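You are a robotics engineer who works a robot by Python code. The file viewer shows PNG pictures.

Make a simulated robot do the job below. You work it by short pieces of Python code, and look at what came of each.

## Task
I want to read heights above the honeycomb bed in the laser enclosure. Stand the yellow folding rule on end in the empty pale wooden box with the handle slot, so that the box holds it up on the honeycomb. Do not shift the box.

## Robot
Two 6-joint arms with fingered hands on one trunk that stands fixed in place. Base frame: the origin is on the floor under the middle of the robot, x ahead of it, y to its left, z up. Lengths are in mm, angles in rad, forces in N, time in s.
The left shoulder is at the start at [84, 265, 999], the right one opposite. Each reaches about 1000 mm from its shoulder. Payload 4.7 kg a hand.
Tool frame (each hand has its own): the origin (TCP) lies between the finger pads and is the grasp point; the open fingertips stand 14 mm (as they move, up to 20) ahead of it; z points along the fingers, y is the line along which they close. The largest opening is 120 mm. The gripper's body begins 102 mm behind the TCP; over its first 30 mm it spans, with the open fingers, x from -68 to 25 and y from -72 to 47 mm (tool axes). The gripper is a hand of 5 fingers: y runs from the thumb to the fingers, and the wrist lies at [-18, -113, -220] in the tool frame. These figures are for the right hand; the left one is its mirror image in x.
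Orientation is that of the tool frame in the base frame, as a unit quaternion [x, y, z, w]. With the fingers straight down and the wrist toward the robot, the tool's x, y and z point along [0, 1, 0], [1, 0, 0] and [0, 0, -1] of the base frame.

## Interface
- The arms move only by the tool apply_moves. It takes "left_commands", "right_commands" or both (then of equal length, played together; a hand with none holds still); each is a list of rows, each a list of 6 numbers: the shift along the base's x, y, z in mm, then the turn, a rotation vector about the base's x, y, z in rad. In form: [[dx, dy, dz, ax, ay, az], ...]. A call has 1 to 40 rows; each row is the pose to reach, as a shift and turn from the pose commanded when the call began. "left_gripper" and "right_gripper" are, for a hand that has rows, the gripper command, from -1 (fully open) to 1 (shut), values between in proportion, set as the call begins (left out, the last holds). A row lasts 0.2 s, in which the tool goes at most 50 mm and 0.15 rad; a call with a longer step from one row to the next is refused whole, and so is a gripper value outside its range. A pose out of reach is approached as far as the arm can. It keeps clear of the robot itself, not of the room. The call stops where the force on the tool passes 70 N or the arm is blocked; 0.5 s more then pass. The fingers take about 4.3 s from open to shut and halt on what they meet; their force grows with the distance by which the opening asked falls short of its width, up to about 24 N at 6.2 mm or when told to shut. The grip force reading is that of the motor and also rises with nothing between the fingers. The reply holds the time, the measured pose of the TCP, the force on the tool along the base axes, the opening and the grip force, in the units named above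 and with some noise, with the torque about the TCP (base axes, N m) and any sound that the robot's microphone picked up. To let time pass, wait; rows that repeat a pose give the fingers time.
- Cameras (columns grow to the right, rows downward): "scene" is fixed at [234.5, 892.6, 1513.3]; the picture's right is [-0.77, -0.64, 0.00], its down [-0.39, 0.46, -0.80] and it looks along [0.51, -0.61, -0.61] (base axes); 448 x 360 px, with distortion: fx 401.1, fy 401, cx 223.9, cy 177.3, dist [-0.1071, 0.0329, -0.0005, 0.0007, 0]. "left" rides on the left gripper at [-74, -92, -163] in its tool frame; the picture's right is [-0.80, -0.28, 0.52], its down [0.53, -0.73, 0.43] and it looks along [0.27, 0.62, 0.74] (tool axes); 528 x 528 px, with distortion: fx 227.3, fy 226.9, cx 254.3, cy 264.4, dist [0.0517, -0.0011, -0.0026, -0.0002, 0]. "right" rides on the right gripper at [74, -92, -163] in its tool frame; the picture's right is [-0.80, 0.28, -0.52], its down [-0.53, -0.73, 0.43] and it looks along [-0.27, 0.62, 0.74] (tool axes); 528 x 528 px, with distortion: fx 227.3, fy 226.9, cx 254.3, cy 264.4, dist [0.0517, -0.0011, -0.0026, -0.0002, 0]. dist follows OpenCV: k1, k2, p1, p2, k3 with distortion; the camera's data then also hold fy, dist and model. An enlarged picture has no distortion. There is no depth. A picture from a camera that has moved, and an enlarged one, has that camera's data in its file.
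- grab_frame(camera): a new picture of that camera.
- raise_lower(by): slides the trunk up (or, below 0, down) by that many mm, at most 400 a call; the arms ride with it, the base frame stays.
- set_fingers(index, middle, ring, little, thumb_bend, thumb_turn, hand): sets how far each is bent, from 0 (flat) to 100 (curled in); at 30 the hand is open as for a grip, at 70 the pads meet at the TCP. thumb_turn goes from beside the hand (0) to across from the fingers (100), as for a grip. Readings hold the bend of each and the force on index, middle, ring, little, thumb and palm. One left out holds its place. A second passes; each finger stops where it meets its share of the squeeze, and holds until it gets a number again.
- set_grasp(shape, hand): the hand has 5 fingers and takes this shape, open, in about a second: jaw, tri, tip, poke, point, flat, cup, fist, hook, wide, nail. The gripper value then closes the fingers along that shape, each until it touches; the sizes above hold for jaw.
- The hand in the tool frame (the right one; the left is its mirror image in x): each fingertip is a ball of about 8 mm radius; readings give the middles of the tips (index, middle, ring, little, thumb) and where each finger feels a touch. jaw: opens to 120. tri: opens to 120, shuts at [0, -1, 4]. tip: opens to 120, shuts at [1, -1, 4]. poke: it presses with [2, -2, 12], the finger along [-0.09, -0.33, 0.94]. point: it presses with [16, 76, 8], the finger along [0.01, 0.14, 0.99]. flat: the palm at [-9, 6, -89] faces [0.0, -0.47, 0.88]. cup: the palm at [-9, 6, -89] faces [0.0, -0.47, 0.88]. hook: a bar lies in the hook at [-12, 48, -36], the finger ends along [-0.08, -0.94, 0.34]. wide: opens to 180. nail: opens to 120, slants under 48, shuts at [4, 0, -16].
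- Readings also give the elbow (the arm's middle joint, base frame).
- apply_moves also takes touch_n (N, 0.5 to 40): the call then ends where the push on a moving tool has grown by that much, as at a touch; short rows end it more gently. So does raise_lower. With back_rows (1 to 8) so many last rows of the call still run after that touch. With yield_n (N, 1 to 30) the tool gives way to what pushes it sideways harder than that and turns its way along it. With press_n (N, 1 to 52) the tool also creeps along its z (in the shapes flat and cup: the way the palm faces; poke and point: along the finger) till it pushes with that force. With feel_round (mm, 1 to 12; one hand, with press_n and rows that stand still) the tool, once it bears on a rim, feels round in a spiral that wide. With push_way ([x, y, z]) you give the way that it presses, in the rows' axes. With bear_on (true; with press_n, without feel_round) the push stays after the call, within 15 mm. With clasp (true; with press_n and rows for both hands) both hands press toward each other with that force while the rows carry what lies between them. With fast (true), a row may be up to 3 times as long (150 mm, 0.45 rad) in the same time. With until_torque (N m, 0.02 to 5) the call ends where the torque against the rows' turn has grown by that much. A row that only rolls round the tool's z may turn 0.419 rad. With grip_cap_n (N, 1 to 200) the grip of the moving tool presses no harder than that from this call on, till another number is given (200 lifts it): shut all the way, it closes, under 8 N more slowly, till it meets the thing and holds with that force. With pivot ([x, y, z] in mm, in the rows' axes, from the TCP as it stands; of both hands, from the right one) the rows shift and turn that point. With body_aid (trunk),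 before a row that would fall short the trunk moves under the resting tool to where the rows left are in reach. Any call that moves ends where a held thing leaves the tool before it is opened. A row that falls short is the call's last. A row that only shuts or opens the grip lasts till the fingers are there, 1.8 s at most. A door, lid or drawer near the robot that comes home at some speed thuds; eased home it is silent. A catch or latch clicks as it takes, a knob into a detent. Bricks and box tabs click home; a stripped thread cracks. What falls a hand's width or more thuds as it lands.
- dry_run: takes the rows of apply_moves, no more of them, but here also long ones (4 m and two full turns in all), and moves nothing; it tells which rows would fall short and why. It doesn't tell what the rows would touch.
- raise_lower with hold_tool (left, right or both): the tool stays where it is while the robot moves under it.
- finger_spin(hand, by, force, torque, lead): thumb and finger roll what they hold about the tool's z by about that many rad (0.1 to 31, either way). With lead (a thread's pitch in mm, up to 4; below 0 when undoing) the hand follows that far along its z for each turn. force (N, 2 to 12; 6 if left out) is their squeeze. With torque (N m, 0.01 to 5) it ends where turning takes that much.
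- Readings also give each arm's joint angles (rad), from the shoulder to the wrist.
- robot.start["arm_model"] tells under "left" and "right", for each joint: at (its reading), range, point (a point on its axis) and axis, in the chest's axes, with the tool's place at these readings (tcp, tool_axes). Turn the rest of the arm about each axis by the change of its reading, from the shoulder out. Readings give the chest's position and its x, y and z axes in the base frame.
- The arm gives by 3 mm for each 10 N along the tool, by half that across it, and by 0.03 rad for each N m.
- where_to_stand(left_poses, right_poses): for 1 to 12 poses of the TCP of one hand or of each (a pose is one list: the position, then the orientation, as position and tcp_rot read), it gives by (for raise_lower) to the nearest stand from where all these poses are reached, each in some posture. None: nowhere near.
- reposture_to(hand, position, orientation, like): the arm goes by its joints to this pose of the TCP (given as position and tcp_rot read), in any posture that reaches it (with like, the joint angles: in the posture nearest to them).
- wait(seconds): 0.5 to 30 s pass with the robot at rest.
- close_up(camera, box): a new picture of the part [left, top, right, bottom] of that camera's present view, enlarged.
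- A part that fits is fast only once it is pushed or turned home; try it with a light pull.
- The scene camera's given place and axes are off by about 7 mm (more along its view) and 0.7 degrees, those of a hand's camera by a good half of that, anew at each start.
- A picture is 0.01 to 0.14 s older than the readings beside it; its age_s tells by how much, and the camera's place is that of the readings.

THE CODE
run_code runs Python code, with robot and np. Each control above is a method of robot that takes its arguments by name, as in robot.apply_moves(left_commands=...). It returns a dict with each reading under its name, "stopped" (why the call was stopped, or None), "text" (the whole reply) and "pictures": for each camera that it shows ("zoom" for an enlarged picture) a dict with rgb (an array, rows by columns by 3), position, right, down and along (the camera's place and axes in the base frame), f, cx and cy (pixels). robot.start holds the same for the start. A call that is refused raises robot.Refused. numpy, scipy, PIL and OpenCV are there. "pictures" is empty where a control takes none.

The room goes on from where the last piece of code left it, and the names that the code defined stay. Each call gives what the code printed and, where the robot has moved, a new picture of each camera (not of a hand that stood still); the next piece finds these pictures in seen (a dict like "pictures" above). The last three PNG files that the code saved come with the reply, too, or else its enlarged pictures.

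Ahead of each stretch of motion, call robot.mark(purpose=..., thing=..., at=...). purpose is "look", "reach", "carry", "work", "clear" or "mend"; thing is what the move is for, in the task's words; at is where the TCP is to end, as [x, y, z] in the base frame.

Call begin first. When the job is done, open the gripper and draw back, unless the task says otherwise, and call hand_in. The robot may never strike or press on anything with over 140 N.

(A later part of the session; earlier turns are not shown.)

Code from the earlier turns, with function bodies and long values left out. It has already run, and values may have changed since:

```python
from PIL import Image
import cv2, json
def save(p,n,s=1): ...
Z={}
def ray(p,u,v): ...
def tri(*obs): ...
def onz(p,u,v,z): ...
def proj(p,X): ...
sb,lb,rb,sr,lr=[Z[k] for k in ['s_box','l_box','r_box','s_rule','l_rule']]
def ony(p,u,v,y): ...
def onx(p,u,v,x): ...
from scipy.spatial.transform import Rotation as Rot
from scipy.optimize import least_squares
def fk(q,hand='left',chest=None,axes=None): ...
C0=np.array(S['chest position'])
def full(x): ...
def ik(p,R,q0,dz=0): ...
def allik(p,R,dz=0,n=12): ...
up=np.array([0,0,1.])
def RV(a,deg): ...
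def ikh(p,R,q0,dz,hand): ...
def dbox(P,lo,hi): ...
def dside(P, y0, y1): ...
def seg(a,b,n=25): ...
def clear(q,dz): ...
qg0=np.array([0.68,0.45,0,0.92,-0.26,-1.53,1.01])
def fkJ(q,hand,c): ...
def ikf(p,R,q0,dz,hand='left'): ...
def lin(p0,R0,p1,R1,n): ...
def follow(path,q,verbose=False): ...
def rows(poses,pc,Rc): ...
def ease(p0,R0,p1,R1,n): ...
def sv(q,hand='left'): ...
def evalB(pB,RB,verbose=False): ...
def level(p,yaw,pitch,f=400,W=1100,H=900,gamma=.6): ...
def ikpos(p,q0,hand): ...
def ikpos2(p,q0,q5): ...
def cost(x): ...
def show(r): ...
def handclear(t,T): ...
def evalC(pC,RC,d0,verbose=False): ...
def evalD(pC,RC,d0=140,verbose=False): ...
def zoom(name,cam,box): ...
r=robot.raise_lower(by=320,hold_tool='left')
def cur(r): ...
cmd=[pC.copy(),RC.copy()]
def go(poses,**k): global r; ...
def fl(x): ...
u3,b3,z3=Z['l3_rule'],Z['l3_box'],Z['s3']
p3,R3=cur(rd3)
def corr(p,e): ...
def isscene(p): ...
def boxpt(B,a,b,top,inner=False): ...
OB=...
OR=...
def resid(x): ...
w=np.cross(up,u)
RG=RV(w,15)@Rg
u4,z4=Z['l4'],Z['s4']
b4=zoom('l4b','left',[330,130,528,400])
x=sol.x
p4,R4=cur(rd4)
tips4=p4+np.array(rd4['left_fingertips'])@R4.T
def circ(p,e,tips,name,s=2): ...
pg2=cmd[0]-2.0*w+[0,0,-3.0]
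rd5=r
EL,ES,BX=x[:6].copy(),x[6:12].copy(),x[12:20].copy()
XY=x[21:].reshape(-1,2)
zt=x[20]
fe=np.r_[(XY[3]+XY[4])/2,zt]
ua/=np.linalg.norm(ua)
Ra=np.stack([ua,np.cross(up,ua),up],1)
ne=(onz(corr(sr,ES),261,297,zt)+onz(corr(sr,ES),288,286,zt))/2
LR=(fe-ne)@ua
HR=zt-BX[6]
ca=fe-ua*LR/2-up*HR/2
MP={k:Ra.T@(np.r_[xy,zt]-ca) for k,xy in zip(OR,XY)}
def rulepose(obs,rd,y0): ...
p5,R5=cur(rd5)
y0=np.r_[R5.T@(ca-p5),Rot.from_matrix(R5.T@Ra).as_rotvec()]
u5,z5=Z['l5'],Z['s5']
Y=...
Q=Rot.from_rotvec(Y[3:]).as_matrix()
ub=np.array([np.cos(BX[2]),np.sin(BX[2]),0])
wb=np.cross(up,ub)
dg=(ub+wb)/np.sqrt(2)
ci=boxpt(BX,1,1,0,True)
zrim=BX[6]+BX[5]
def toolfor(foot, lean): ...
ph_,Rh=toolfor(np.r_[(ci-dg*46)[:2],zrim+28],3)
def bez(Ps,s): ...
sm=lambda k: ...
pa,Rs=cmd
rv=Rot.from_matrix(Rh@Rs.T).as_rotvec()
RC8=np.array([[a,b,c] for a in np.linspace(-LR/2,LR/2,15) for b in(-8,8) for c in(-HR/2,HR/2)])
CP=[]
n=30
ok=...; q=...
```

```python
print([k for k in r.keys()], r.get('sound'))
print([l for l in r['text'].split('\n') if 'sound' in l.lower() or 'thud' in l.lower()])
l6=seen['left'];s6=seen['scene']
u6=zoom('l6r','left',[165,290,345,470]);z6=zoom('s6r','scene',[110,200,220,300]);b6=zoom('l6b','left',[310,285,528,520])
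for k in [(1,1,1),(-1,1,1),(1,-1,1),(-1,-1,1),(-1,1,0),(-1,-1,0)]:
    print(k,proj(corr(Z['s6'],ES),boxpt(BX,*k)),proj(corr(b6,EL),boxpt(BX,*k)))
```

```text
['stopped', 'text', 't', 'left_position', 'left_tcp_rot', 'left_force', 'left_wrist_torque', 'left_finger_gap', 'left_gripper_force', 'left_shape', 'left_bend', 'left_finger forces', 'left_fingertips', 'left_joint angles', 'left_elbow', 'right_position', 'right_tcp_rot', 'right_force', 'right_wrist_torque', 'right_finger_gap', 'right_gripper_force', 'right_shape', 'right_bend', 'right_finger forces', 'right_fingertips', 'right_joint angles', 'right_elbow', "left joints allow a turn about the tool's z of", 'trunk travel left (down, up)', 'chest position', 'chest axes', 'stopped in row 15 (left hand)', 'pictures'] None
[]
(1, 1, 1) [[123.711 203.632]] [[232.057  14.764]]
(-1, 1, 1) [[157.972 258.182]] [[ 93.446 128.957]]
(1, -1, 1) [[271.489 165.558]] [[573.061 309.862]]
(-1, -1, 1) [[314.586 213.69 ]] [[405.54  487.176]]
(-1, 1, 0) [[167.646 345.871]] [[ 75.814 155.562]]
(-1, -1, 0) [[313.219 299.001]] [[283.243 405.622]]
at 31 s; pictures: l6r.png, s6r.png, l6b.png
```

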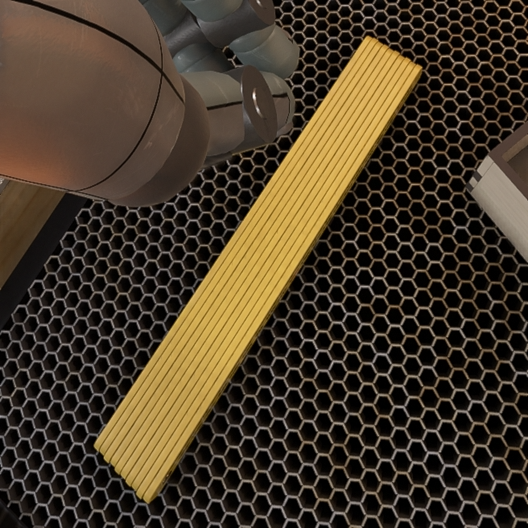

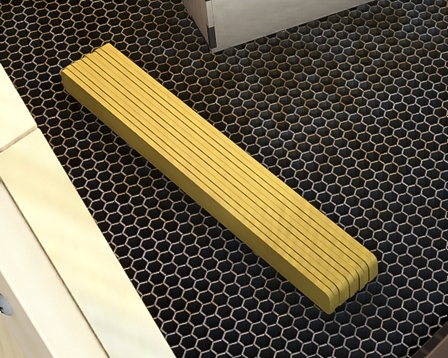

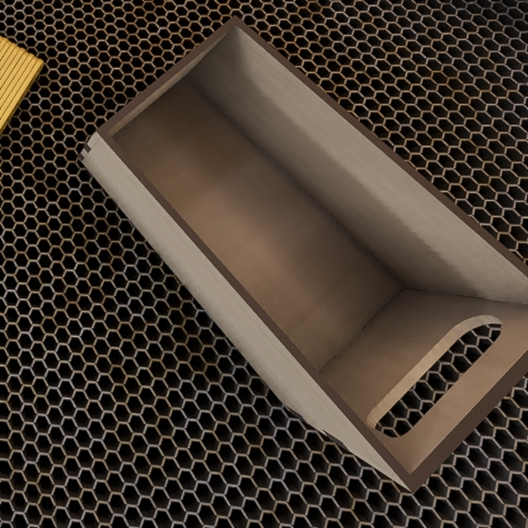

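```python
OB[0][1].append((b6,235,14));OB[1][1].append((b6,95,131));OB[3][1].append((b6,413,493));OB[4][1].append((b6,79,158))
OB+= [((1,1,1,True),[(b6,235,26)]),((1,-1,0,True),[(b6,406,289)])]
OB[7][1].append((b4,256,434));OB[6][1].append((b4,35,422))
TP=[(Z['l4t'],tips4[0],297,136),(Z['l4t'],tips4[1],185,200),(Z['s4t'],tips4[4],287,199)]
def resid2(x):
    out=list(resid(x))
    for p,X,a,b in TP: out+=list((proj(corr(p,x[6:12] if isscene(p) else x[:6]),X)[0]-[a,b])/(3 if isscene(p) else 7))
    return np.array(out)
sol=least_squares(resid2,x,x_scale='jac');x=sol.x
sd=np.sqrt(np.diag(np.linalg.inv(sol.jac.T@sol.jac)))
print(x[:6],x[6:12],'\nbox',x[12:20],sd[12:20],'\nrule top',x[20],sd[20]);print(np.abs(sol.fun).max(),np.sqrt((sol.fun**2).mean()))
EL,ES,BX=x[:6].copy(),x[6:12].copy(),x[12:20].copy();zb=BX[6]
cu,cz=corr(u6,EL),corr(z6,ES)
CN={}
for k,a,b in [('FL',(367,35),(61,69)),('FR',(423,66),(109,42)),('NL',(93,446),(335,296)),('NR',(150,502),(378,258))]:
    CN[k]=onz(cu,*a,zb+15);print(k,tri((cu,*a),(cz,*b)),CN[k],onz(cz,*b,zb+15))
```

```text
[ 4.043  0.262  0.576 -0.     0.003  0.002] [-0.08  -0.161 -9.441 -0.001  0.01  -0.01 ] 
box [747.659 407.33   -0.397  91.594 149.549  99.894 932.131   3.529] [0.672 0.773 0.002 0.454 0.402 0.499 0.673 0.131] 
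rule top 965.5746953636193 0.5464104587925558
2.1795481784730746 0.7889160831741066
FL (array([777.051, 571.632, 947.866]), [0.0, 0.0]) [777.269 571.786 947.131] [777.737 571.204 947.131]
FR (array([775.974, 537.499, 946.397]), [0.5, 0.5]) [776.18  537.784 947.131] [774.776 537.702 947.131]
NL (array([544.964, 587.409, 947.746]), [1.5, 1.5]) [545.732 588.657 947.131] [544.385 585.907 947.131]
NR (array([544.486, 554.253, 946.422]), [0.4, 0.4]) [544.999 554.436 947.131] [543.884 554.36  947.131]
at 31 s; pictures: none, as the robot has not moved
```

```python
def onplane(p,a,b,P0,n):
    o,d=ray(p,a,b);return o+d*((P0-o)@n)/(d@n)
for nm,pic,pp,RR,pts_ in [('gap41',z4,p4,R4,[(279,191),(281,116),(236,116),(274,88),(278,140),(284,50),(303,10)]),('gap51',z3,p3,R3,[(232,198),(229,133),(186,133),(220,108),(205,82),(240,40),(250,12)])]:
    print(nm,[tuple((RR.T@(onplane(corr(pic,ES),a,b,pp,RR[:,0])-pp))[1:].round().tolist()) for a,b in pts_])
fe=(CN['FL']+CN['FR'])/2;ne=(CN['NL']+CN['NR'])/2+[0,-.5,0];u=(fe-ne)/np.linalg.norm(fe-ne);w=np.cross(up,u);print(fe,ne,np.linalg.norm(fe-ne),u)
ub=np.array([np.cos(BX[2]),np.sin(BX[2]),0]);wb=np.cross(up,ub);zrim=BX[6]+BX[5];bc=np.array([BX[0],BX[1],0])
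Rg=np.stack([-u,w,-up],1)
qn=np.array(r['left_joint angles'])
for s_ in [55,62,70]:
    RG=RV(u,1.5)@RV(w,3)@Rg;pg=np.r_[(fe-u*s_)[:2],zb+13.5]
    q,e=ikf(pg,RG,qg0,460)
    print(s_,'corner in tool',RG.T@(boxpt(BX,-1,1,1)-pg),q.round(2),clear(q,460))
    for nm,hd,spot in [('right wall',-wb,bc-wb*72),('right wall far',-wb,bc-wb*72+ub*12),('far right corner',(ub-wb)/2**.5,bc-wb*60+ub*31)]:
        Aw=RV(np.cross(up,hd),7)@np.stack([up,np.cross(up,hd),-hd],1)
        Rf=Aw@np.stack([u,w,up],1).T@RG;pf=spot+[0,0,zb+3.5+(233-s_)*.99]
        for q in allik(pf,Rf,460,6):
            if q[5]<0: print('   ',nm,q.round(2),round(sv(q),2),clear(q,460),fk(q,chest=C0+[0,0,460])[2][[3,5]].round().tolist())
```

```text
gap41 [(-51.0, -13.0), (-60.0, -57.0), (-35.0, -65.0), (-59.0, -75.0), (-56.0, -43.0), (-68.0, -94.0), (-83.0, -114.0)]
gap51 [(-56.0, -12.0), (-62.0, -56.0), (-36.0, -63.0), (-60.0, -73.0), (-54.0, -92.0), (-80.0, -112.0), (-89.0, -128.0)]
[776.724 554.785 947.131] [545.366 571.046 947.131] 231.9294163115076 [ 0.998 -0.07   0.   ]
55 corner in tool [-12.381 -61.32  -88.799] [ 0.7   0.42  0.    0.88 -0.28 -1.55  1.41] [125.  92. 156.]
    far right corner [ 0.31  0.54  0.    1.38  1.63 -0.57  0.37] 0.2 [189.  50. 145.] [[234.0, 477.0, 1117.0], [561.0, 496.0, 1132.0]]
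62 corner in tool [-19.371 -61.32  -89.166] [ 0.67  0.42  0.    0.92 -0.28 -1.57  1.4 ] [122.  87. 155.]
    far right corner [ 0.31  0.53  0.    1.36  1.65 -0.57  0.33] 0.2 [189.  45. 142.] [[234.0, 475.0, 1116.0], [561.0, 496.0, 1125.0]]
70 corner in tool [-27.361 -61.32  -89.584] [ 0.65  0.43  0.    0.97 -0.27 -1.59  1.4 ] [119.  81. 155.]
    far right corner [ 0.31  0.53  0.    1.34  1.68 -0.57  0.29] 0.2 [188.  40. 139.] [[234.0, 472.0, 1114.0], [561.0, 496.0, 1117.0]]
at 31 s; pictures: none, as the robot has not moved
```

```python
dg=(ub+wb)/np.sqrt(2);ci=boxpt(BX,1,1,0,True)
for s_ in [68,80,90]:
    RG=RV(u,1.5)@RV(w,3)@Rg;pg=np.r_[(fe-u*s_)[:2],zb+13.5]
    q,e=ikf(pg,RG,qg0,460);print(s_,'grasp',clear(q,460))
    for dpsi in [0,-5,-10]:
        b_=RV(up,dpsi)@dg
        Aw=RV(np.cross(up,dg),12)@np.stack([up,b_,np.cross(up,b_)],1)
        Rf=Aw@np.stack([u,w,up],1).T@RG;pf=ci-dg*50+[0,0,3.5]+Aw[:,0]*(233-s_)+Aw[:,2]*5
        q,e=ikf(pf,Rf,np.array([.49,.69,0,.99,1.8,-.79,.23]),460)
        print('   ',dpsi,pf.round(),q.round(2),round(e,3),round(sv(q),2),clear(q,460),fk(q,chest=C0+[0,0,460])[2][[3,5]].round().tolist())
```

```text
68 grasp [119.  83. 155.]
    0 [ 798.  455. 1101.] [ 0.5   0.66  0.    0.85  2.04 -0.8   0.15] 0.0 0.21 [163.  75. 121.] [[302.0, 507.0, 1180.0], [606.0, 612.0, 1119.0]]
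    -5 [ 798.  455. 1100.] [ 0.58  0.66  0.    0.66  2.11 -0.96  0.03] 0.0 0.17 [161.  87. 104.] [[331.0, 501.0, 1200.0], [621.0, 629.0, 1115.0]]
    -10 [ 799.  456. 1100.] [ 0.74  0.65  0.    0.33  2.14 -1.17 -0.15] 0.0 0.06 [182.  90.  90.] [[380.0, 487.0, 1242.0], [636.0, 643.0, 1111.0]]
80 grasp [117.  76. 154.]
    0 [ 795.  454. 1089.] [ 0.5   0.64  0.    0.82  2.06 -0.81  0.11] 0.0 0.2 [160.  68. 122.] [[303.0, 503.0, 1178.0], [604.0, 611.0, 1107.0]]
    -5 [ 796.  455. 1089.] [ 0.59  0.65  0.    0.63  2.12 -0.97 -0.01] 0.0 0.16 [159.  82. 105.] [[333.0, 497.0, 1199.0], [618.0, 628.0, 1103.0]]
    -10 [ 796.  455. 1089.] [ 0.75  0.64  0.    0.27  2.15 -1.18 -0.19] 0.005 0.04 [183.  92.  92.] [[384.0, 483.0, 1243.0], [633.0, 641.0, 1100.0]]
90 grasp [116.  71. 153.]
    0 [ 794.  454. 1079.] [ 0.5   0.64  0.    0.8   2.08 -0.81  0.08] 0.001 0.2 [158.  62. 122.] [[303.0, 500.0, 1176.0], [602.0, 611.0, 1098.0]]
    -5 [ 794.  454. 1079.] [ 0.59  0.64  0.    0.59  2.14 -0.98 -0.05] 0.0 0.15 [157.  77. 106.] [[336.0, 494.0, 1198.0], [616.0, 627.0, 1094.0]]
    -10 [ 794.  454. 1079.] [ 0.91  0.63  0.    0.03  2.17 -1.31 -0.39] 0.016 -0.05 [228. 106. 106.] [[426.0, 463.0, 1291.0], [657.0, 627.0, 1124.0]]
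at 31 s; pictures: none, as the robot has not moved
```

```python
s_=68
RG=RV(u,1.0)@RV(w,2)@Rg;pg=np.r_[(fe-u*s_)[:2],zb+13.5]
robot.mark(purpose='mend',thing='yellow folding rule',at=fl(pg))
r=robot.set_grasp(shape='tri',hand='left');show(r)
pa,Rs=cmd;pe=pg+[0,0,22];rv=Rot.from_matrix(RG@Rs.T).as_rotvec();n=16
P_=[(bez([pa,np.r_[pe[:2],1060],pe],sm(k)),Rot.from_rotvec(rv*sm(k/.85)).as_matrix()@Rs) for k in np.linspace(0,1,n+1)[1:]]
print(follow([(p,R,460) for p,R in P_],np.array(r['left_joint angles'])))
d=robot.dry_run(left_commands=rows(P_,*cmd))['text'];print(d)
if 'every row' in d:
    go(P_,left_gripper=0.15);rd7=r
    u7=zoom('l7','left',[190,220,370,400]);z7=zoom('s7','scene',[100,180,220,295])
```

```text
stopped None
t: 31.6
left_position: [703.3, 562.5, 1117.0]
left_tcp_rot: [0.318, 0.929, -0.13, 0.135]
left_force: [-0.5, 0.8, 0.3]
left_wrist_torque: [-0.04, 0.03, 0.01]
left_finger_gap: 113.2
left_gripper_force: 0.1
left_shape: tri
left_bend: [33.0, 34.0, 93.0, 94.0, 33.0, 98.0]
left_finger forces: [0.0, 0.0, 0.0, 0.1, 0.1, 0.0]
left_fingertips: [[-9.9, 61.0, 6.6], [10.2, 61.8, 5.5], [29.0, -9.4, -62.3], [43.5, -10.1, -69.3], [-0.2, -65.6, 3.1]]
left_joint angles: [0.454, 0.848, 0.0, 1.557, 0.604, -1.471, 1.11]
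left_elbow: [272.1, 571.2, 1222.7]
trunk travel left (down, up): [-931.0, 9.0]
chest position: [6.5, 1.3, 1454.4]
chest axes: [[1.0, 0.0, -0.0047], [0.0, 1.0, -0.0013], [0.0047, 0.0013, 1.0]]
(array([ 0.644,  0.445,  0.   ,  1.037, -0.246, -1.637,  1.385]), np.float64(86.0), np.float64(0.2925175001047362), np.float64(0.09587262045727221), np.float64(2.582538402886336))
every row is in reach
left fingertips at the last pose, as now bent (base frame): [[723.0, 623.0, 964.0], [703.0, 624.0, 964.0], [681.0, 550.0, 1031.0], [667.0, 552.0, 1041.0], [703.0, 492.0, 964.0]]
stopped None
t: 35.3
left_position: [707.9, 560.9, 968.7]
left_tcp_rot: [0.034, 0.999, 0.011, -0.018]
left_force: [-0.1, -0.5, -0.6]
left_wrist_torque: [0.03, 0.0, 0.03]
left_finger_gap: 51.3
left_gripper_force: 0.0
left_shape: tri
left_bend: [53.0, 53.0, 95.0, 96.0, 53.0, 100.0]
left_finger forces: [0.0, 0.0, 0.0, 0.0, 0.0, 0.0]
left_fingertips: [[-10.2, 33.8, 5.2], [11.1, 34.6, 5.1], [28.5, -7.0, -65.8], [42.8, -10.4, -73.6], [0.2, -34.7, 2.7]]
left_joint angles: [0.63, 0.45, 0.0, 1.079, -0.243, -1.66, 1.381]
left_elbow: [357.2, 421.3, 1169.3]
left joints allow a turn about the tool's z of: [2.443, -0.524]
trunk travel left (down, up): [-931.0, 9.0]
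chest position: [7.3, 0.7, 1454.1]
chest axes: [[1.0, 0.0, -0.0051], [0.0, 1.0, -0.0007], [0.0051, 0.0007, 1.0]]
err [-0.992  1.347  1.069] [0.197 0.092 0.102]
at 35 s; pictures: scene, left, l7.png, s7.png
```

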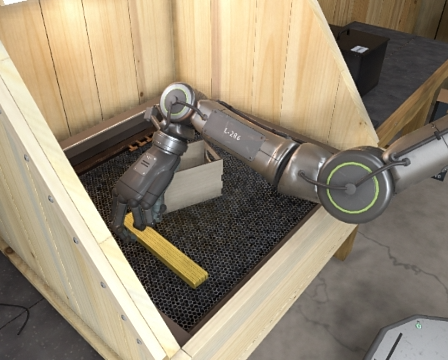

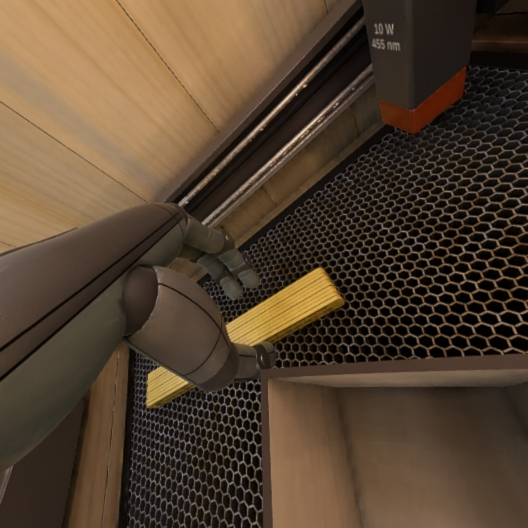

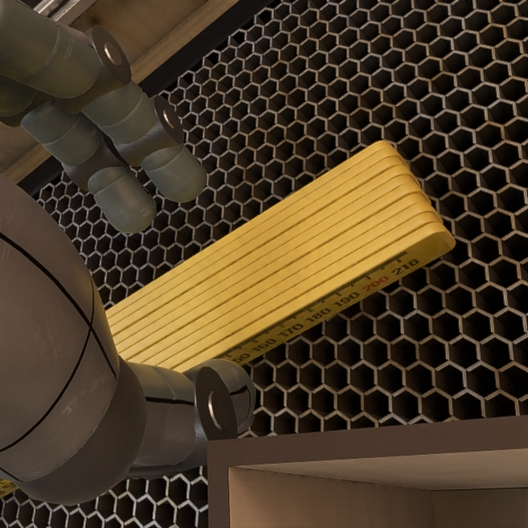

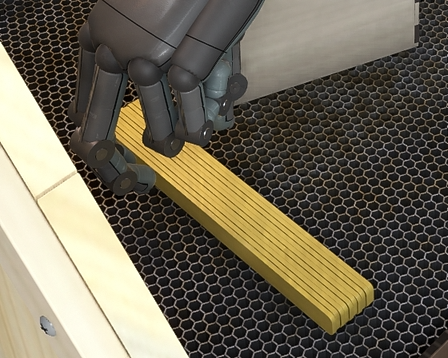

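```python
p7,R7=cur(rd7);c7=corr(u7,EL)
for nm,a in [('left edge',(380,141)),('left edge',(108,310)),('right edge',(437,231)),('right edge',(185,374))]:
    X=onz(c7,*a,zb+16);print(nm,X,(X-pg)@w,(X-p7)@w)
X=onz(c7,207,439,zrim);print('box corner',X,boxpt(BX,-1,1,1),RG.T@(X-pg))
```

```text
left edge [777.265 570.887 948.131] 16.10007959702741 14.825651277559086
left edge [669.36  578.943 948.131] 16.57037910165533 15.295950782187003
right edge [775.34  537.886 948.131] -16.954369554701476 -18.228797874169803
right edge [689.443 543.796 948.131] -17.081959462272252 -18.356387781740576
box corner [ 734.492  493.83  1032.025] [ 734.37   494.002 1032.025] [-27.073 -62.249 -88.493]
at 35 s; pictures: none, as the robot has not moved
```

```python
base=pg-1.2*w
zs=[963,958,953,949.5,947.5,946,945,944,943.2,942.5]
go([(np.r_[base[:2],z],RG) for z in zs],left_gripper=0.22,touch_n=2.0)
```

```text
stopped stopped in row 8 (left hand): the force on the tool changed by as much as was asked; the commanded pose now lies on the row's line, as far along as the tool got
t: 37.4
left_position: [707.9, 558.5, 947.3]
left_tcp_rot: [0.035, 0.999, 0.009, -0.017]
left_force: [0.3, -0.7, 0.2]
left_wrist_torque: [0.01, 0.03, 0.0]
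left_finger_gap: 47.3
left_gripper_force: 0.1
left_shape: tri
left_bend: [54.0, 54.0, 95.0, 96.0, 54.0, 100.0]
left_finger forces: [0.0, 0.0, 0.0, 0.1, 0.1, 0.0]
left_fingertips: [[-10.3, 31.5, 4.4], [11.3, 32.1, 4.0], [28.5, -7.0, -65.8], [42.8, -10.4, -73.6], [0.5, -32.9, 2.9]]
left_joint angles: [0.628, 0.433, 0.0, 1.026, -0.255, -1.609, 1.403]
left_elbow: [359.4, 416.5, 1166.5]
left joints allow a turn about the tool's z of: [2.443, -0.524]
trunk travel left (down, up): [-931.0, 9.0]
chest position: [7.5, 0.8, 1454.0]
chest axes: [[1.0, 0.0, -0.0052], [0.0, 1.0, -0.0008], [0.0052, 0.0008, 1.0]]
stopped in row 8 (left hand): the force on the tool changed by as much as was asked; the commanded pose now lies on the row's line, as far along as the tool got
err [-0.907  0.144  4.8  ] [-0.039 -0.014 -0.009]
at 37 s; pictures: scene, left
```

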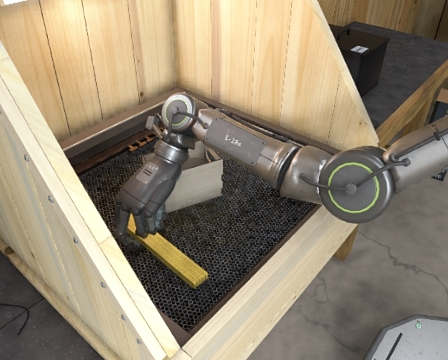

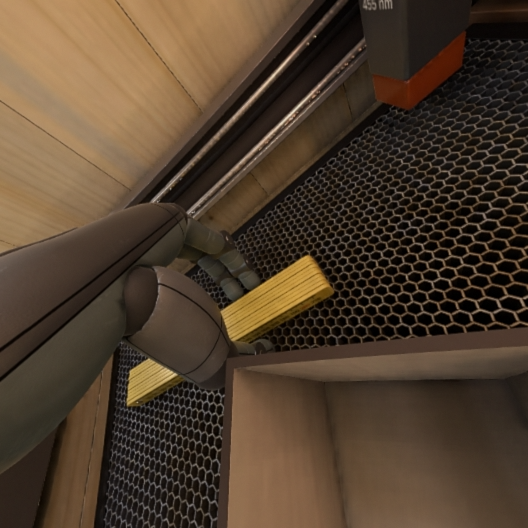

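```python
cmd[1]=RG.copy();cmd[0]=np.r_[base[:2],947.0]
go([(cmd[0]+[0,0,-1.3],RG)]*7,left_gripper=1.0,grip_cap_n=16)
rd8=r
u8=zoom('l8','left',[190,220,370,400]);z8=zoom('s8','scene',[100,190,220,300])
```

```text
stopped None
t: 39.4
left_position: [708.6, 556.0, 946.6]
left_tcp_rot: [0.035, 0.999, 0.008, -0.017]
left_force: [0.1, -0.4, 3.2]
left_mean force: [0.02, -0.74, 2.89]
left_wrist_torque: [-0.12, -0.03, 0.0]
left_finger_gap: 27.3
left_gripper_force: 15.9
left_shape: tri
left_bend: [62.0, 62.0, 100.0, 100.0, 60.0, 100.0]
left_finger forces: [7.5, 7.3, 0.0, 0.2, 18.3, 0.0]
left_fingertips: [[-10.4, 20.8, 5.2], [11.1, 21.1, 3.3], [30.1, -7.6, -73.4], [43.1, -8.5, -81.6], [0.0, -25.6, 3.5]]
left_touch: [[-10.2, 15.5, 4.7], [10.8, 15.3, 4.2], -, -, [-2.1, -20.9, 6.2]]
left_joint angles: [0.628, 0.431, 0.0, 1.025, -0.253, -1.607, 1.403]
left_elbow: [357.1, 413.7, 1167.3]
left joints allow a turn about the tool's z of: [2.443, -0.524]
trunk travel left (down, up): [-931.0, 9.0]
chest position: [6.9, 0.3, 1454.1]
chest axes: [[1.0, 0.0, -0.0048], [0.0, 1.0, -0.0004], [0.0048, 0.0004, 1.0]]
err [-0.207 -2.356  0.9  ] [-0.153 -0.01  -0.008]
at 39 s; pictures: scene, left, l8.png, s8.png
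```

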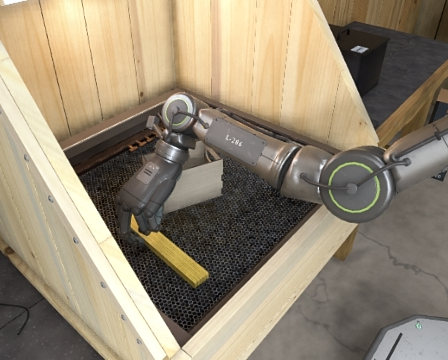

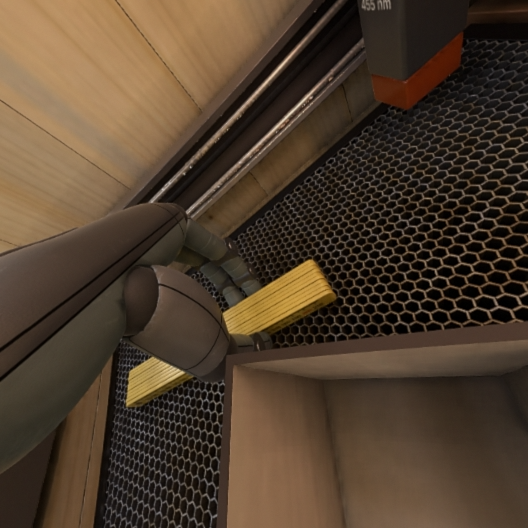

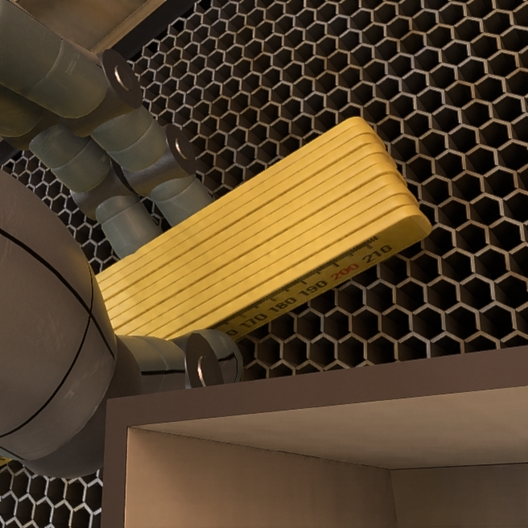

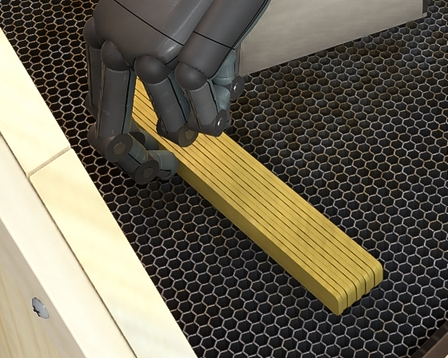

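```python
p8,R8=cur(rd8);c8=corr(u8,EL);cz8=corr(z8,ES)
fe2=(onz(c8,357,114,zb+15.5)+onz(c8,416,211,zb+15.5))/2
ne2=(onz(cz8,342,297,zb+15)+onz(cz8,383,259,zb+15))/2+(ne-(onz(cz,335,296,zb+15)+onz(cz,378,258,zb+15))/2)
print(fe2,ne2)
u=fe2-ne2;u[2]=0;u/=np.linalg.norm(u);w=np.cross(up,u);A0=np.stack([u,w,up],1)
LR=232.5
c0=np.r_[((fe2+ne2)/2)[:2],zb+8]
Yt=R8.T@(c0-p8);Qt=R8.T@A0;print(Yt,Qt)
edge=c0-u*LR/2-up*8
def tipped(th,slide=0,lift=0,yaw=0):
    M=RV(up,yaw)@RV(w,-th)
    return edge+u*slide+up*lift+M@(cmdG[0]-edge),M@cmdG[1]
cmdG=[cmd[0].copy(),cmd[1].copy()]
P_=[tipped(12*sm(k),0,2.5*sm(k*2)) for k in np.linspace(0,1,9)[1:]]
robot.mark(purpose='carry',thing='yellow folding rule',at=[780,447,1222])
go(P_);rd9=r
u9=zoom('l9','left',[190,220,370,400]);z9=zoom('s9','scene',[100,190,220,300])
```

```text
[777.72  547.438 947.631] [547.302 567.577 947.131]
[45.831 -1.829  8.031] [[-0.999 -0.017  0.035]
 [-0.017  1.     0.015]
 [-0.035  0.014 -0.999]]
stopped None
t: 41.6
left_position: [701.3, 559.1, 982.5]
left_tcp_rot: [0.034, 0.996, 0.005, 0.087]
left_force: [-0.1, -1.4, -1.0]
left_wrist_torque: [0.01, 0.01, -0.02]
left_finger_gap: 27.1
left_gripper_force: 15.8
left_shape: tri
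left_bend: [62.0, 62.0, 100.0, 100.0, 60.0, 100.0]
left_finger forces: [7.8, 7.4, 0.0, 0.0, 15.2, 0.0]
left_fingertips: [[-10.4, 21.5, 5.5], [11.1, 21.1, 3.3], [29.8, -5.2, -78.1], [44.1, -6.0, -83.5], [0.0, -25.6, 3.5]]
left_touch: [[-9.7, 15.4, 4.7], [10.7, 14.4, 3.9], -, -, [0.7, -18.8, 4.0]]
left_joint angles: [0.497, 0.476, 0.0, 1.33, -0.187, -1.616, 1.496]
left_elbow: [310.0, 441.0, 1141.3]
left joints allow a turn about the tool's z of: [2.967, -1.222]
trunk travel left (down, up): [-931.0, 9.0]
chest position: [7.2, 0.9, 1454.1]
chest axes: [[1.0, 0.0, -0.005], [0.0, 1.0, -0.0008], [0.005, 0.0008, 1.0]]
err [-1.164  0.19   0.853] [0.136 0.037 0.004]
at 42 s; pictures: scene, left, l9.png, s9.png
```

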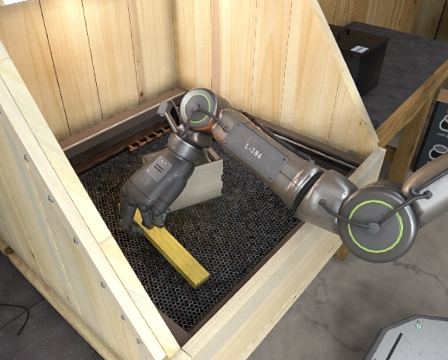

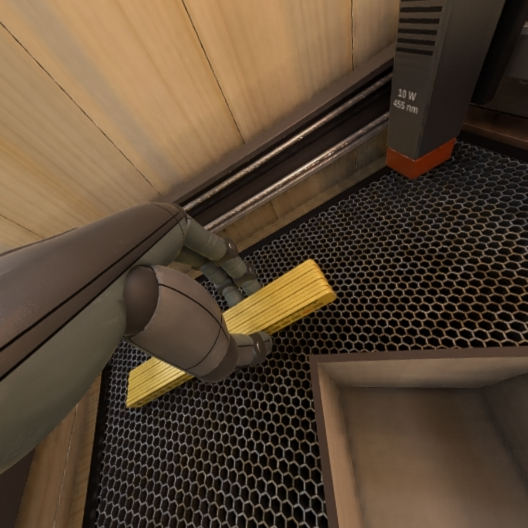

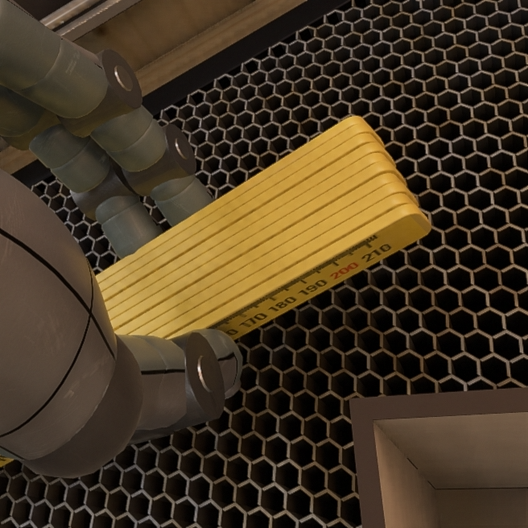

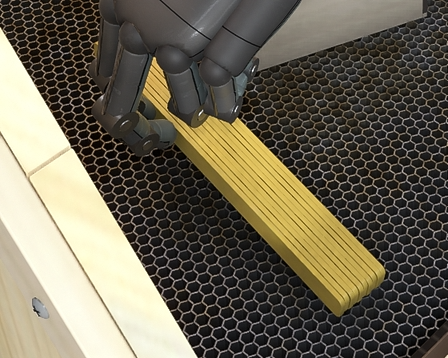

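```python
FT=Yt-Qt[:,0]*LR/2   # foot centre in tool
def Aw_(lean,dpsi=-3):
    b_=RV(up,dpsi)@dg
    return RV(np.cross(up,dg),lean)@np.stack([up,b_,np.cross(up,b_)],1)
def toolfor(foot,Aw):
    R=Aw@Qt.T;return foot-R@FT,R
footF=np.r_[(ci-dg*50)[:2],zrim+25]
yawF=np.degrees(np.arctan2(dg[1],dg[0])-np.arctan2(w[1],w[0]))-3
f0=cmd[0]+cmd[1]@FT;Acur=cmd[1]@Qt;dA=Rot.from_matrix(Acur@(RV(w,-12)@A0).T).as_rotvec();print(f0,footF,yawF,dA)
RC8=np.array([[a,b,c] for a in np.linspace(-LR/2,LR/2,15) for b in(-17,17) for c in(-8,8)])
n=36;CP=[];TH=[]
for k in np.linspace(0,1,n+1)[1:]:
    g=sm(k/.85);th=12+78*(1-(1-g)**1.5)
    A=RV(np.cross(up,dg),3*sm((k-.6)/.4))@RV(up,yawF*sm((k-.05)/.95))@Rot.from_rotvec(dA*(1-g)).as_matrix()@RV(w,-th)@A0
    xy=bez([f0[:2],[730,560],[740,560],footF[:2]],sm(k))
    z=zb+2.5+8*np.cos(np.radians(th))+(footF[2]-zb-2.5)*sm((k-.33)/.42)
    CP.append(toolfor(np.r_[xy,z],A));TH.append(th)
def audit(CP,step=2):
    q=np.array(r['left_joint angles'])
    for i,(p,R) in enumerate(CP):
        W=p+(Yt+RC8@Qt.T)@R.T;bl=(W-bc)@np.stack([ub,wb,up],1)
        q,e=ikf(p,R,q,460);db=dbox(bl,[-46,-75,900],[46,75,zrim]).min()
        if i%step==step-1: print(p.round(),'th',round(np.degrees(np.arcsin((R@Qt)[2,0]))),'minz',W[:,2].min().round(),'box',db.round(),'cam',(p+R@[-74,-92,-163]).round(),q.round(2),round(sv(q),2),clear(q,460),round(e,3))
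audit(CP)
```

```text
[545.425 570.111 941.632] [ 767.924  437.748 1057.025] -65.77395683906533 [0.003 0.    0.001]
[706. 559. 986.] th 13 minz 935.0 box 42.0 cam [ 740.  462. 1160.] [ 0.51  0.48  0.    1.31 -0.18 -1.59  1.51] 0.51 [129.  74. 153.] 0.0
[716. 556. 997.] th 17 minz 935.0 box 40.0 cam [ 737.  460. 1173.] [ 0.5   0.49  0.    1.35 -0.16 -1.55  1.54] 0.53 [132.  76. 155.] 0.001
[ 729.  551. 1012.] th 23 minz 935.0 box 36.0 cam [ 728.  457. 1190.] [ 0.47  0.5   0.    1.41 -0.14 -1.49  1.57] 0.56 [138.  78. 158.] 0.0
[ 741.  544. 1030.] th 31 minz 935.0 box 30.0 cam [ 712.  454. 1208.] [ 0.43  0.52  0.    1.48 -0.1  -1.39  1.61] 0.55 [149.  82. 162.] 0.0
[ 751.  536. 1049.] th 39 minz 935.0 box 26.0 cam [ 690.  456. 1223.] [ 0.38  0.54  0.    1.54 -0.04 -1.25  1.66] 0.52 [166.  86. 163.] 0.0
[ 756.  530. 1065.] th 48 minz 935.0 box 22.0 cam [ 664.  463. 1232.] [ 0.32  0.58  0.    1.58  0.03 -1.07  1.71] 0.48 [187.  90. 163.] 0.0
[ 756.  527. 1085.] th 57 minz 941.0 box 21.0 cam [ 637.  478. 1240.] [ 0.27  0.63  0.    1.6   0.12 -0.87  1.74] 0.42 [210.  95. 159.] 0.0
[ 754.  524. 1110.] th 65 minz 957.0 box 24.0 cam [ 613.  498. 1251.] [ 0.23  0.68  0.    1.6   0.25 -0.68  1.74] 0.34 [231. 102. 154.] 0.0
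[ 752.  523. 1138.] th 73 minz 979.0 box 25.0 cam [ 594.  521. 1263.] [ 0.21  0.74  0.    1.58  0.46 -0.5   1.66] 0.24 [246. 111. 148.] 0.0
[ 749.  521. 1165.] th 79 minz 1003.0 box 21.0 cam [ 583.  543. 1275.] [ 0.2   0.79  0.    1.54  0.8  -0.36  1.43] 0.15 [254. 119. 144.] 0.0
[ 749.  517. 1189.] th 83 minz 1026.0 box 13.0 cam [ 579.  562. 1287.] [ 0.22  0.82  0.    1.49  1.3  -0.32  1.01] 0.11 [255. 126. 137.] 0.0
[ 751.  510. 1207.] th 87 minz 1044.0 box 13.0 cam [ 583.  575. 1298.] [ 0.25  0.84  0.    1.43  1.72 -0.36  0.64] 0.13 [249. 122. 122.] 0.0
[ 755.  499. 1218.] th 89 minz 1055.0 box 24.0 cam [ 592.  582. 1304.] [ 0.29  0.84  0.    1.37  1.93 -0.45  0.46] 0.17 [239. 113. 113.] 0.0
[ 761.  486. 1219.] th 89 minz 1057.0 box 25.0 cam [ 605.  582. 1303.] [ 0.34  0.82  0.    1.3   2.02 -0.55  0.36] 0.2 [226. 110. 110.] 0.0
[ 766.  472. 1219.] th 88 minz 1056.0 box 24.0 cam [ 618.  579. 1304.] [ 0.38  0.8   0.    1.25  2.05 -0.63  0.33] 0.23 [213. 111. 111.] 0.0
[ 771.  459. 1219.] th 88 minz 1056.0 box 24.0 cam [ 629.  574. 1304.] [ 0.41  0.78  0.    1.21  2.05 -0.69  0.31] 0.25 [204. 113. 113.] 0.0
[ 775.  451. 1219.] th 87 minz 1056.0 box 24.0 cam [ 637.  570. 1304.] [ 0.44  0.77  0.    1.18  2.05 -0.73  0.31] 0.25 [198. 116. 116.] 0.0
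[ 776.  448. 1219.] th 87 minz 1056.0 box 24.0 cam [ 640.  569. 1304.] [ 0.44  0.77  0.    1.17  2.05 -0.75  0.3 ] 0.25 [196. 117. 117.] 0.0
at 42 s; pictures: none, as the robot has not moved
```

```python
n=38;CP=[]
for k in np.linspace(0,1,n+1)[1:]:
    g=sm(k);th=12+78*(1-(1-g)**1.3)
    A=RV(np.cross(up,dg),3*sm((k-.6)/.4))@RV(up,yawF*sm(k/.95))@Rot.from_rotvec(dA*(1-g)).as_matrix()@RV(w,-th)@A0
    xy=bez([f0[:2],[690,640],[735,630],footF[:2]],sm(k))
    z=zb+2.5+8*np.cos(np.radians(th))+(footF[2]-zb-2.5)*sm((k-.36)/.42)
    CP.append(toolfor(np.r_[xy,z],A))
audit(CP)
print(robot.dry_run(left_commands=rows(CP,*cmd))['text'])
```

```text
[705. 559. 985.] th 13 minz 935.0 box 42.0 cam [ 740.  462. 1157.] [ 0.51  0.48  0.    1.31 -0.18 -1.59  1.49] 0.51 [129.  74. 153.] 0.0
[713. 559. 991.] th 15 minz 935.0 box 43.0 cam [ 738.  462. 1165.] [ 0.5   0.49  0.    1.33 -0.16 -1.55  1.49] 0.52 [132.  76. 151.] 0.0
[ 723.  560. 1000.] th 19 minz 935.0 box 43.0 cam [ 733.  463. 1177.] [ 0.48  0.51  0.    1.36 -0.12 -1.49  1.49] 0.54 [137.  79. 149.] 0.001
[ 734.  560. 1012.] th 23 minz 935.0 box 44.0 cam [ 724.  466. 1190.] [ 0.46  0.53  0.    1.39 -0.06 -1.41  1.49] 0.56 [145.  84. 145.] 0.0
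[ 745.  559. 1026.] th 29 minz 935.0 box 46.0 cam [ 712.  472. 1204.] [ 0.43  0.57  0.    1.43  0.01 -1.3   1.49] 0.53 [157.  90. 141.] 0.0
[ 753.  559. 1040.] th 35 minz 935.0 box 47.0 cam [ 695.  481. 1216.] [ 0.39  0.61  0.    1.46  0.11 -1.17  1.49] 0.49 [172.  97. 136.] 0.0
[ 758.  558. 1053.] th 42 minz 935.0 box 49.0 cam [ 676.  495. 1226.] [ 0.35  0.66  0.    1.47  0.23 -1.02  1.48] 0.43 [190. 104. 130.] 0.0
[ 761.  556. 1072.] th 48 minz 942.0 box 52.0 cam [ 656.  512. 1239.] [ 0.32  0.71  0.    1.47  0.39 -0.86  1.43] 0.37 [208. 113. 124.] 0.0
[ 761.  554. 1098.] th 55 minz 957.0 box 57.0 cam [ 638.  531. 1255.] [ 0.3   0.77  0.    1.46  0.59 -0.72  1.34] 0.29 [224. 124. 119.] 0.0
[ 760.  550. 1127.] th 62 minz 977.0 box 62.0 cam [ 623.  551. 1274.] [ 0.28  0.82  0.    1.44  0.86 -0.6   1.18] 0.23 [238. 134. 117.] 0.0
[ 759.  544. 1155.] th 68 minz 1000.0 box 61.0 cam [ 612.  569. 1291.] [ 0.29  0.86  0.    1.4   1.18 -0.54  0.96] 0.19 [245. 114. 113.] 0.0
[ 758.  535. 1182.] th 73 minz 1022.0 box 53.0 cam [ 607.  583. 1305.] [ 0.3   0.88  0.    1.36  1.5  -0.53  0.71] 0.18 [247.  99.  99.] 0.0
[ 759.  523. 1203.] th 78 minz 1041.0 box 36.0 cam [ 607.  592. 1316.] [ 0.33  0.88  0.    1.31  1.75 -0.57  0.52] 0.2 [243.  89.  89.] 0.0
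[ 761.  509. 1216.] th 82 minz 1053.0 box 25.0 cam [ 612.  596. 1320.] [ 0.36  0.87  0.    1.26  1.91 -0.62  0.4 ] 0.22 [234.  85.  85.] 0.0
[ 765.  493. 1220.] th 85 minz 1057.0 box 25.0 cam [ 620.  594. 1316.] [ 0.39  0.85  0.    1.21  2.01 -0.68  0.33] 0.24 [222.  88.  88.] 0.0
[ 769.  477. 1220.] th 87 minz 1056.0 box 24.0 cam [ 628.  588. 1310.] [ 0.42  0.82  0.    1.18  2.05 -0.73  0.29] 0.25 [211.  95.  95.] 0.001
[ 772.  462. 1219.] th 87 minz 1056.0 box 24.0 cam [ 635.  581. 1306.] [ 0.44  0.79  0.    1.16  2.07 -0.75  0.28] 0.26 [202. 104. 104.] 0.0
[ 775.  452. 1219.] th 87 minz 1056.0 box 24.0 cam [ 639.  573. 1305.] [ 0.44  0.77  0.    1.16  2.06 -0.75  0.29] 0.26 [197. 113. 113.] 0.0
[ 776.  448. 1219.] th 87 minz 1056.0 box 24.0 cam [ 640.  569. 1304.] [ 0.44  0.77  0.    1.17  2.05 -0.75  0.3 ] 0.25 [196. 117. 117.] 0.0
every row is in reach
left fingertips at the last pose, as now bent (base frame): [[798.0, 450.0, 1227.0], [796.0, 451.0, 1206.0], [742.0, 520.0, 1192.0], [738.0, 525.0, 1178.0], [753.0, 435.0, 1221.0]]
at 42 s; pictures: scene
```

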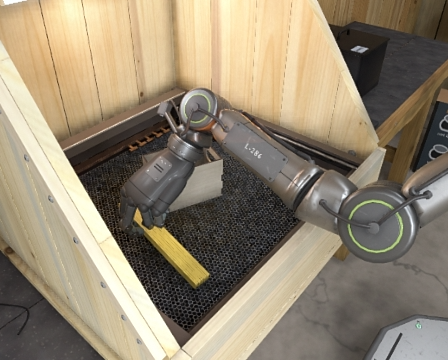

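```python
CP=[]
for k in np.linspace(0,1,n+1)[1:]:
    g=sm(k);th=12+78*(1-(1-g)**1.3)
    A=RV(np.cross(up,dg),3*sm((k-.6)/.4))@RV(up,yawF*sm(k/.95))@Rot.from_rotvec(dA*(1-g)).as_matrix()@RV(w,-th)@A0
    xy=bez([f0[:2],[690,632],[732,606],footF[:2]],sm(k))
    z=zb+2.5+8*np.cos(np.radians(th))+(footF[2]-zb-2.5)*sm((k-.36)/.41)
    CP.append(toolfor(np.r_[xy,z],A))
audit(CP,4)
go(CP);rd10=r
u10=zoom('l10','left',[190,220,370,400]);z10=zoom('s10','scene',[110,60,240,200])
```

```text
[713. 559. 991.] th 15 minz 935.0 box 42.0 cam [ 738.  461. 1165.] [ 0.5   0.49  0.    1.33 -0.16 -1.55  1.49] 0.52 [132.  76. 152.] 0.0
[ 734.  557. 1012.] th 23 minz 935.0 box 41.0 cam [ 724.  463. 1190.] [ 0.46  0.53  0.    1.4  -0.07 -1.41  1.49] 0.56 [145.  83. 148.] 0.0
[ 753.  552. 1040.] th 35 minz 935.0 box 41.0 cam [ 695.  475. 1216.] [ 0.39  0.6   0.    1.47  0.1  -1.18  1.49] 0.49 [171.  95. 142.] 0.0
[ 760.  546. 1073.] th 48 minz 942.0 box 42.0 cam [ 656.  502. 1239.] [ 0.32  0.7   0.    1.5   0.36 -0.88  1.44] 0.38 [206. 111. 134.] 0.0
[ 759.  538. 1128.] th 62 minz 979.0 box 51.0 cam [ 621.  539. 1275.] [ 0.28  0.81  0.    1.47  0.81 -0.62  1.23] 0.24 [236. 135. 129.] 0.0
[ 757.  523. 1184.] th 73 minz 1025.0 box 42.0 cam [ 605.  571. 1308.] [ 0.3   0.87  0.    1.4   1.43 -0.53  0.79] 0.18 [247. 111. 111.] 0.0
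[ 760.  500. 1217.] th 82 minz 1055.0 box 23.0 cam [ 611.  587. 1321.] [ 0.35  0.87  0.    1.3   1.88 -0.61  0.44] 0.22 [234.  94.  94.] 0.0
[ 768.  473. 1220.] th 87 minz 1056.0 box 24.0 cam [ 627.  584. 1310.] [ 0.41  0.81  0.    1.19  2.04 -0.72  0.3 ] 0.25 [211. 100. 100.] 0.001
[ 775.  451. 1219.] th 87 minz 1056.0 box 24.0 cam [ 639.  572. 1305.] [ 0.44  0.77  0.    1.17  2.06 -0.75  0.29] 0.26 [197. 113. 113.] 0.0
stopped None
t: 49.5
left_position: [775.8, 449.1, 1219.0]
left_tcp_rot: [0.392, 0.603, -0.417, 0.555]
left_force: [-1.0, 0.1, -0.6]
left_wrist_torque: [0.02, 0.0, -0.01]
left_finger_gap: 25.7
left_gripper_force: 16.1
left_shape: tri
left_bend: [62.0, 61.0, 100.0, 100.0, 60.0, 100.0]
left_finger forces: [7.7, 8.2, 0.0, 0.0, 15.8, 0.0]
left_fingertips: [[-10.4, 21.5, 5.5], [11.5, 21.0, 5.0], [29.8, -5.2, -78.1], [44.1, -6.0, -83.5], [0.3, -24.8, 3.8]]
left_touch: [[-10.0, 15.2, 5.2], [10.6, 14.2, 5.3], -, -, [0.0, -19.0, 4.3]]
left_joint angles: [0.429, 0.777, 0.0, 1.204, 2.042, -0.733, 0.319]
left_elbow: [267.6, 552.7, 1198.0]
left joints allow a turn about the tool's z of: [0.873, -1.745]
trunk travel left (down, up): [-931.0, 9.0]
chest position: [6.7, 2.8, 1454.1]
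chest axes: [[1.0, 0.0, -0.0049], [0.0, 1.0, -0.0013], [0.0049, 0.0013, 1.0]]
err [-0.223  1.204  0.051] [ 0.168 -0.019  0.107]
at 50 s; pictures: scene, left, l10.png, s10.png
```

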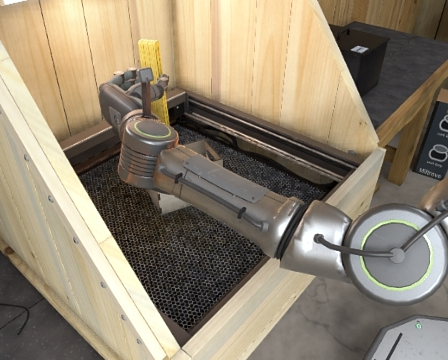

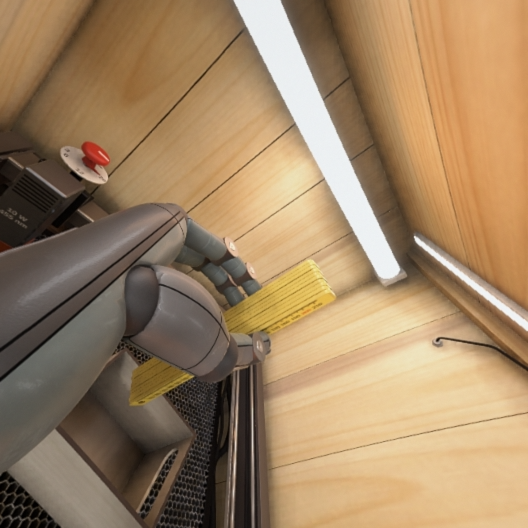

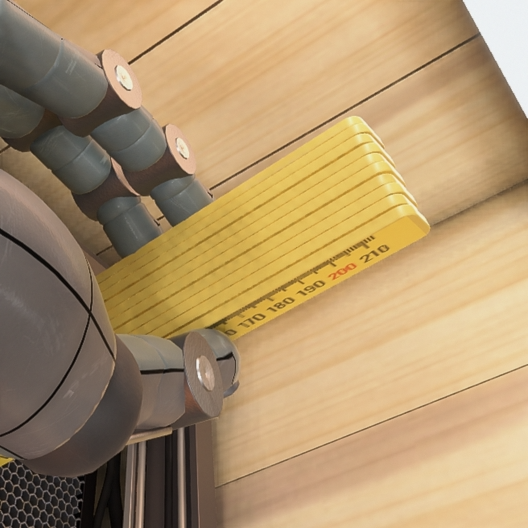

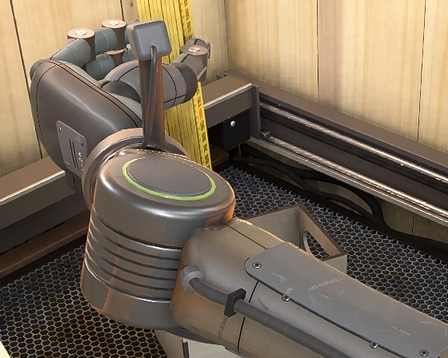

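```python
f10=zoom('l10f','left',[105,340,215,460]);t10=zoom('s10t','scene',[120,30,190,135])
p10,R10=cur(rd10)
def rulebox(p,R,Y_,Q_):
    return p+(Y_+np.array([[a,b,c] for a in (-LR/2,LR/2) for b in(-16.8,16.8) for c in(-8,8)])@Q_.T)@R.T
ED=[(0,1),(0,2),(1,3),(2,3),(4,5),(4,6),(5,7),(6,7),(0,4),(1,5),(2,6),(3,7)]
def over(pic,sets,name,s=2):
    c=corr(pic,ES if isscene(pic) else EL);im=cv2.resize((255*(pic['rgb']/255.)**.8).astype('u1'),None,fx=s,fy=s,interpolation=cv2.INTER_CUBIC)
    for W,col in sets:
        uv=((proj(c,W)+.5)*s*16).astype(int)
        for i,j in ED: cv2.line(im,tuple(uv[i].tolist()),tuple(uv[j].tolist()),col,1,cv2.LINE_AA,4)
    Image.fromarray(im).save(name)
BW=np.array([boxpt(BX,a,b,t) for t in (0,1) for a in(-1,1) for b in(-1,1)])
W=rulebox(p10,R10,Yt,Qt)
over(f10,[(W,(255,0,0)),(BW,(0,255,0))],'a.png');over(t10,[(W,(255,0,0))],'b.png');over(u10,[(W,(255,0,0))],'c.png')
```

```text
at 50 s; pictures: a.png, b.png, c.png
```

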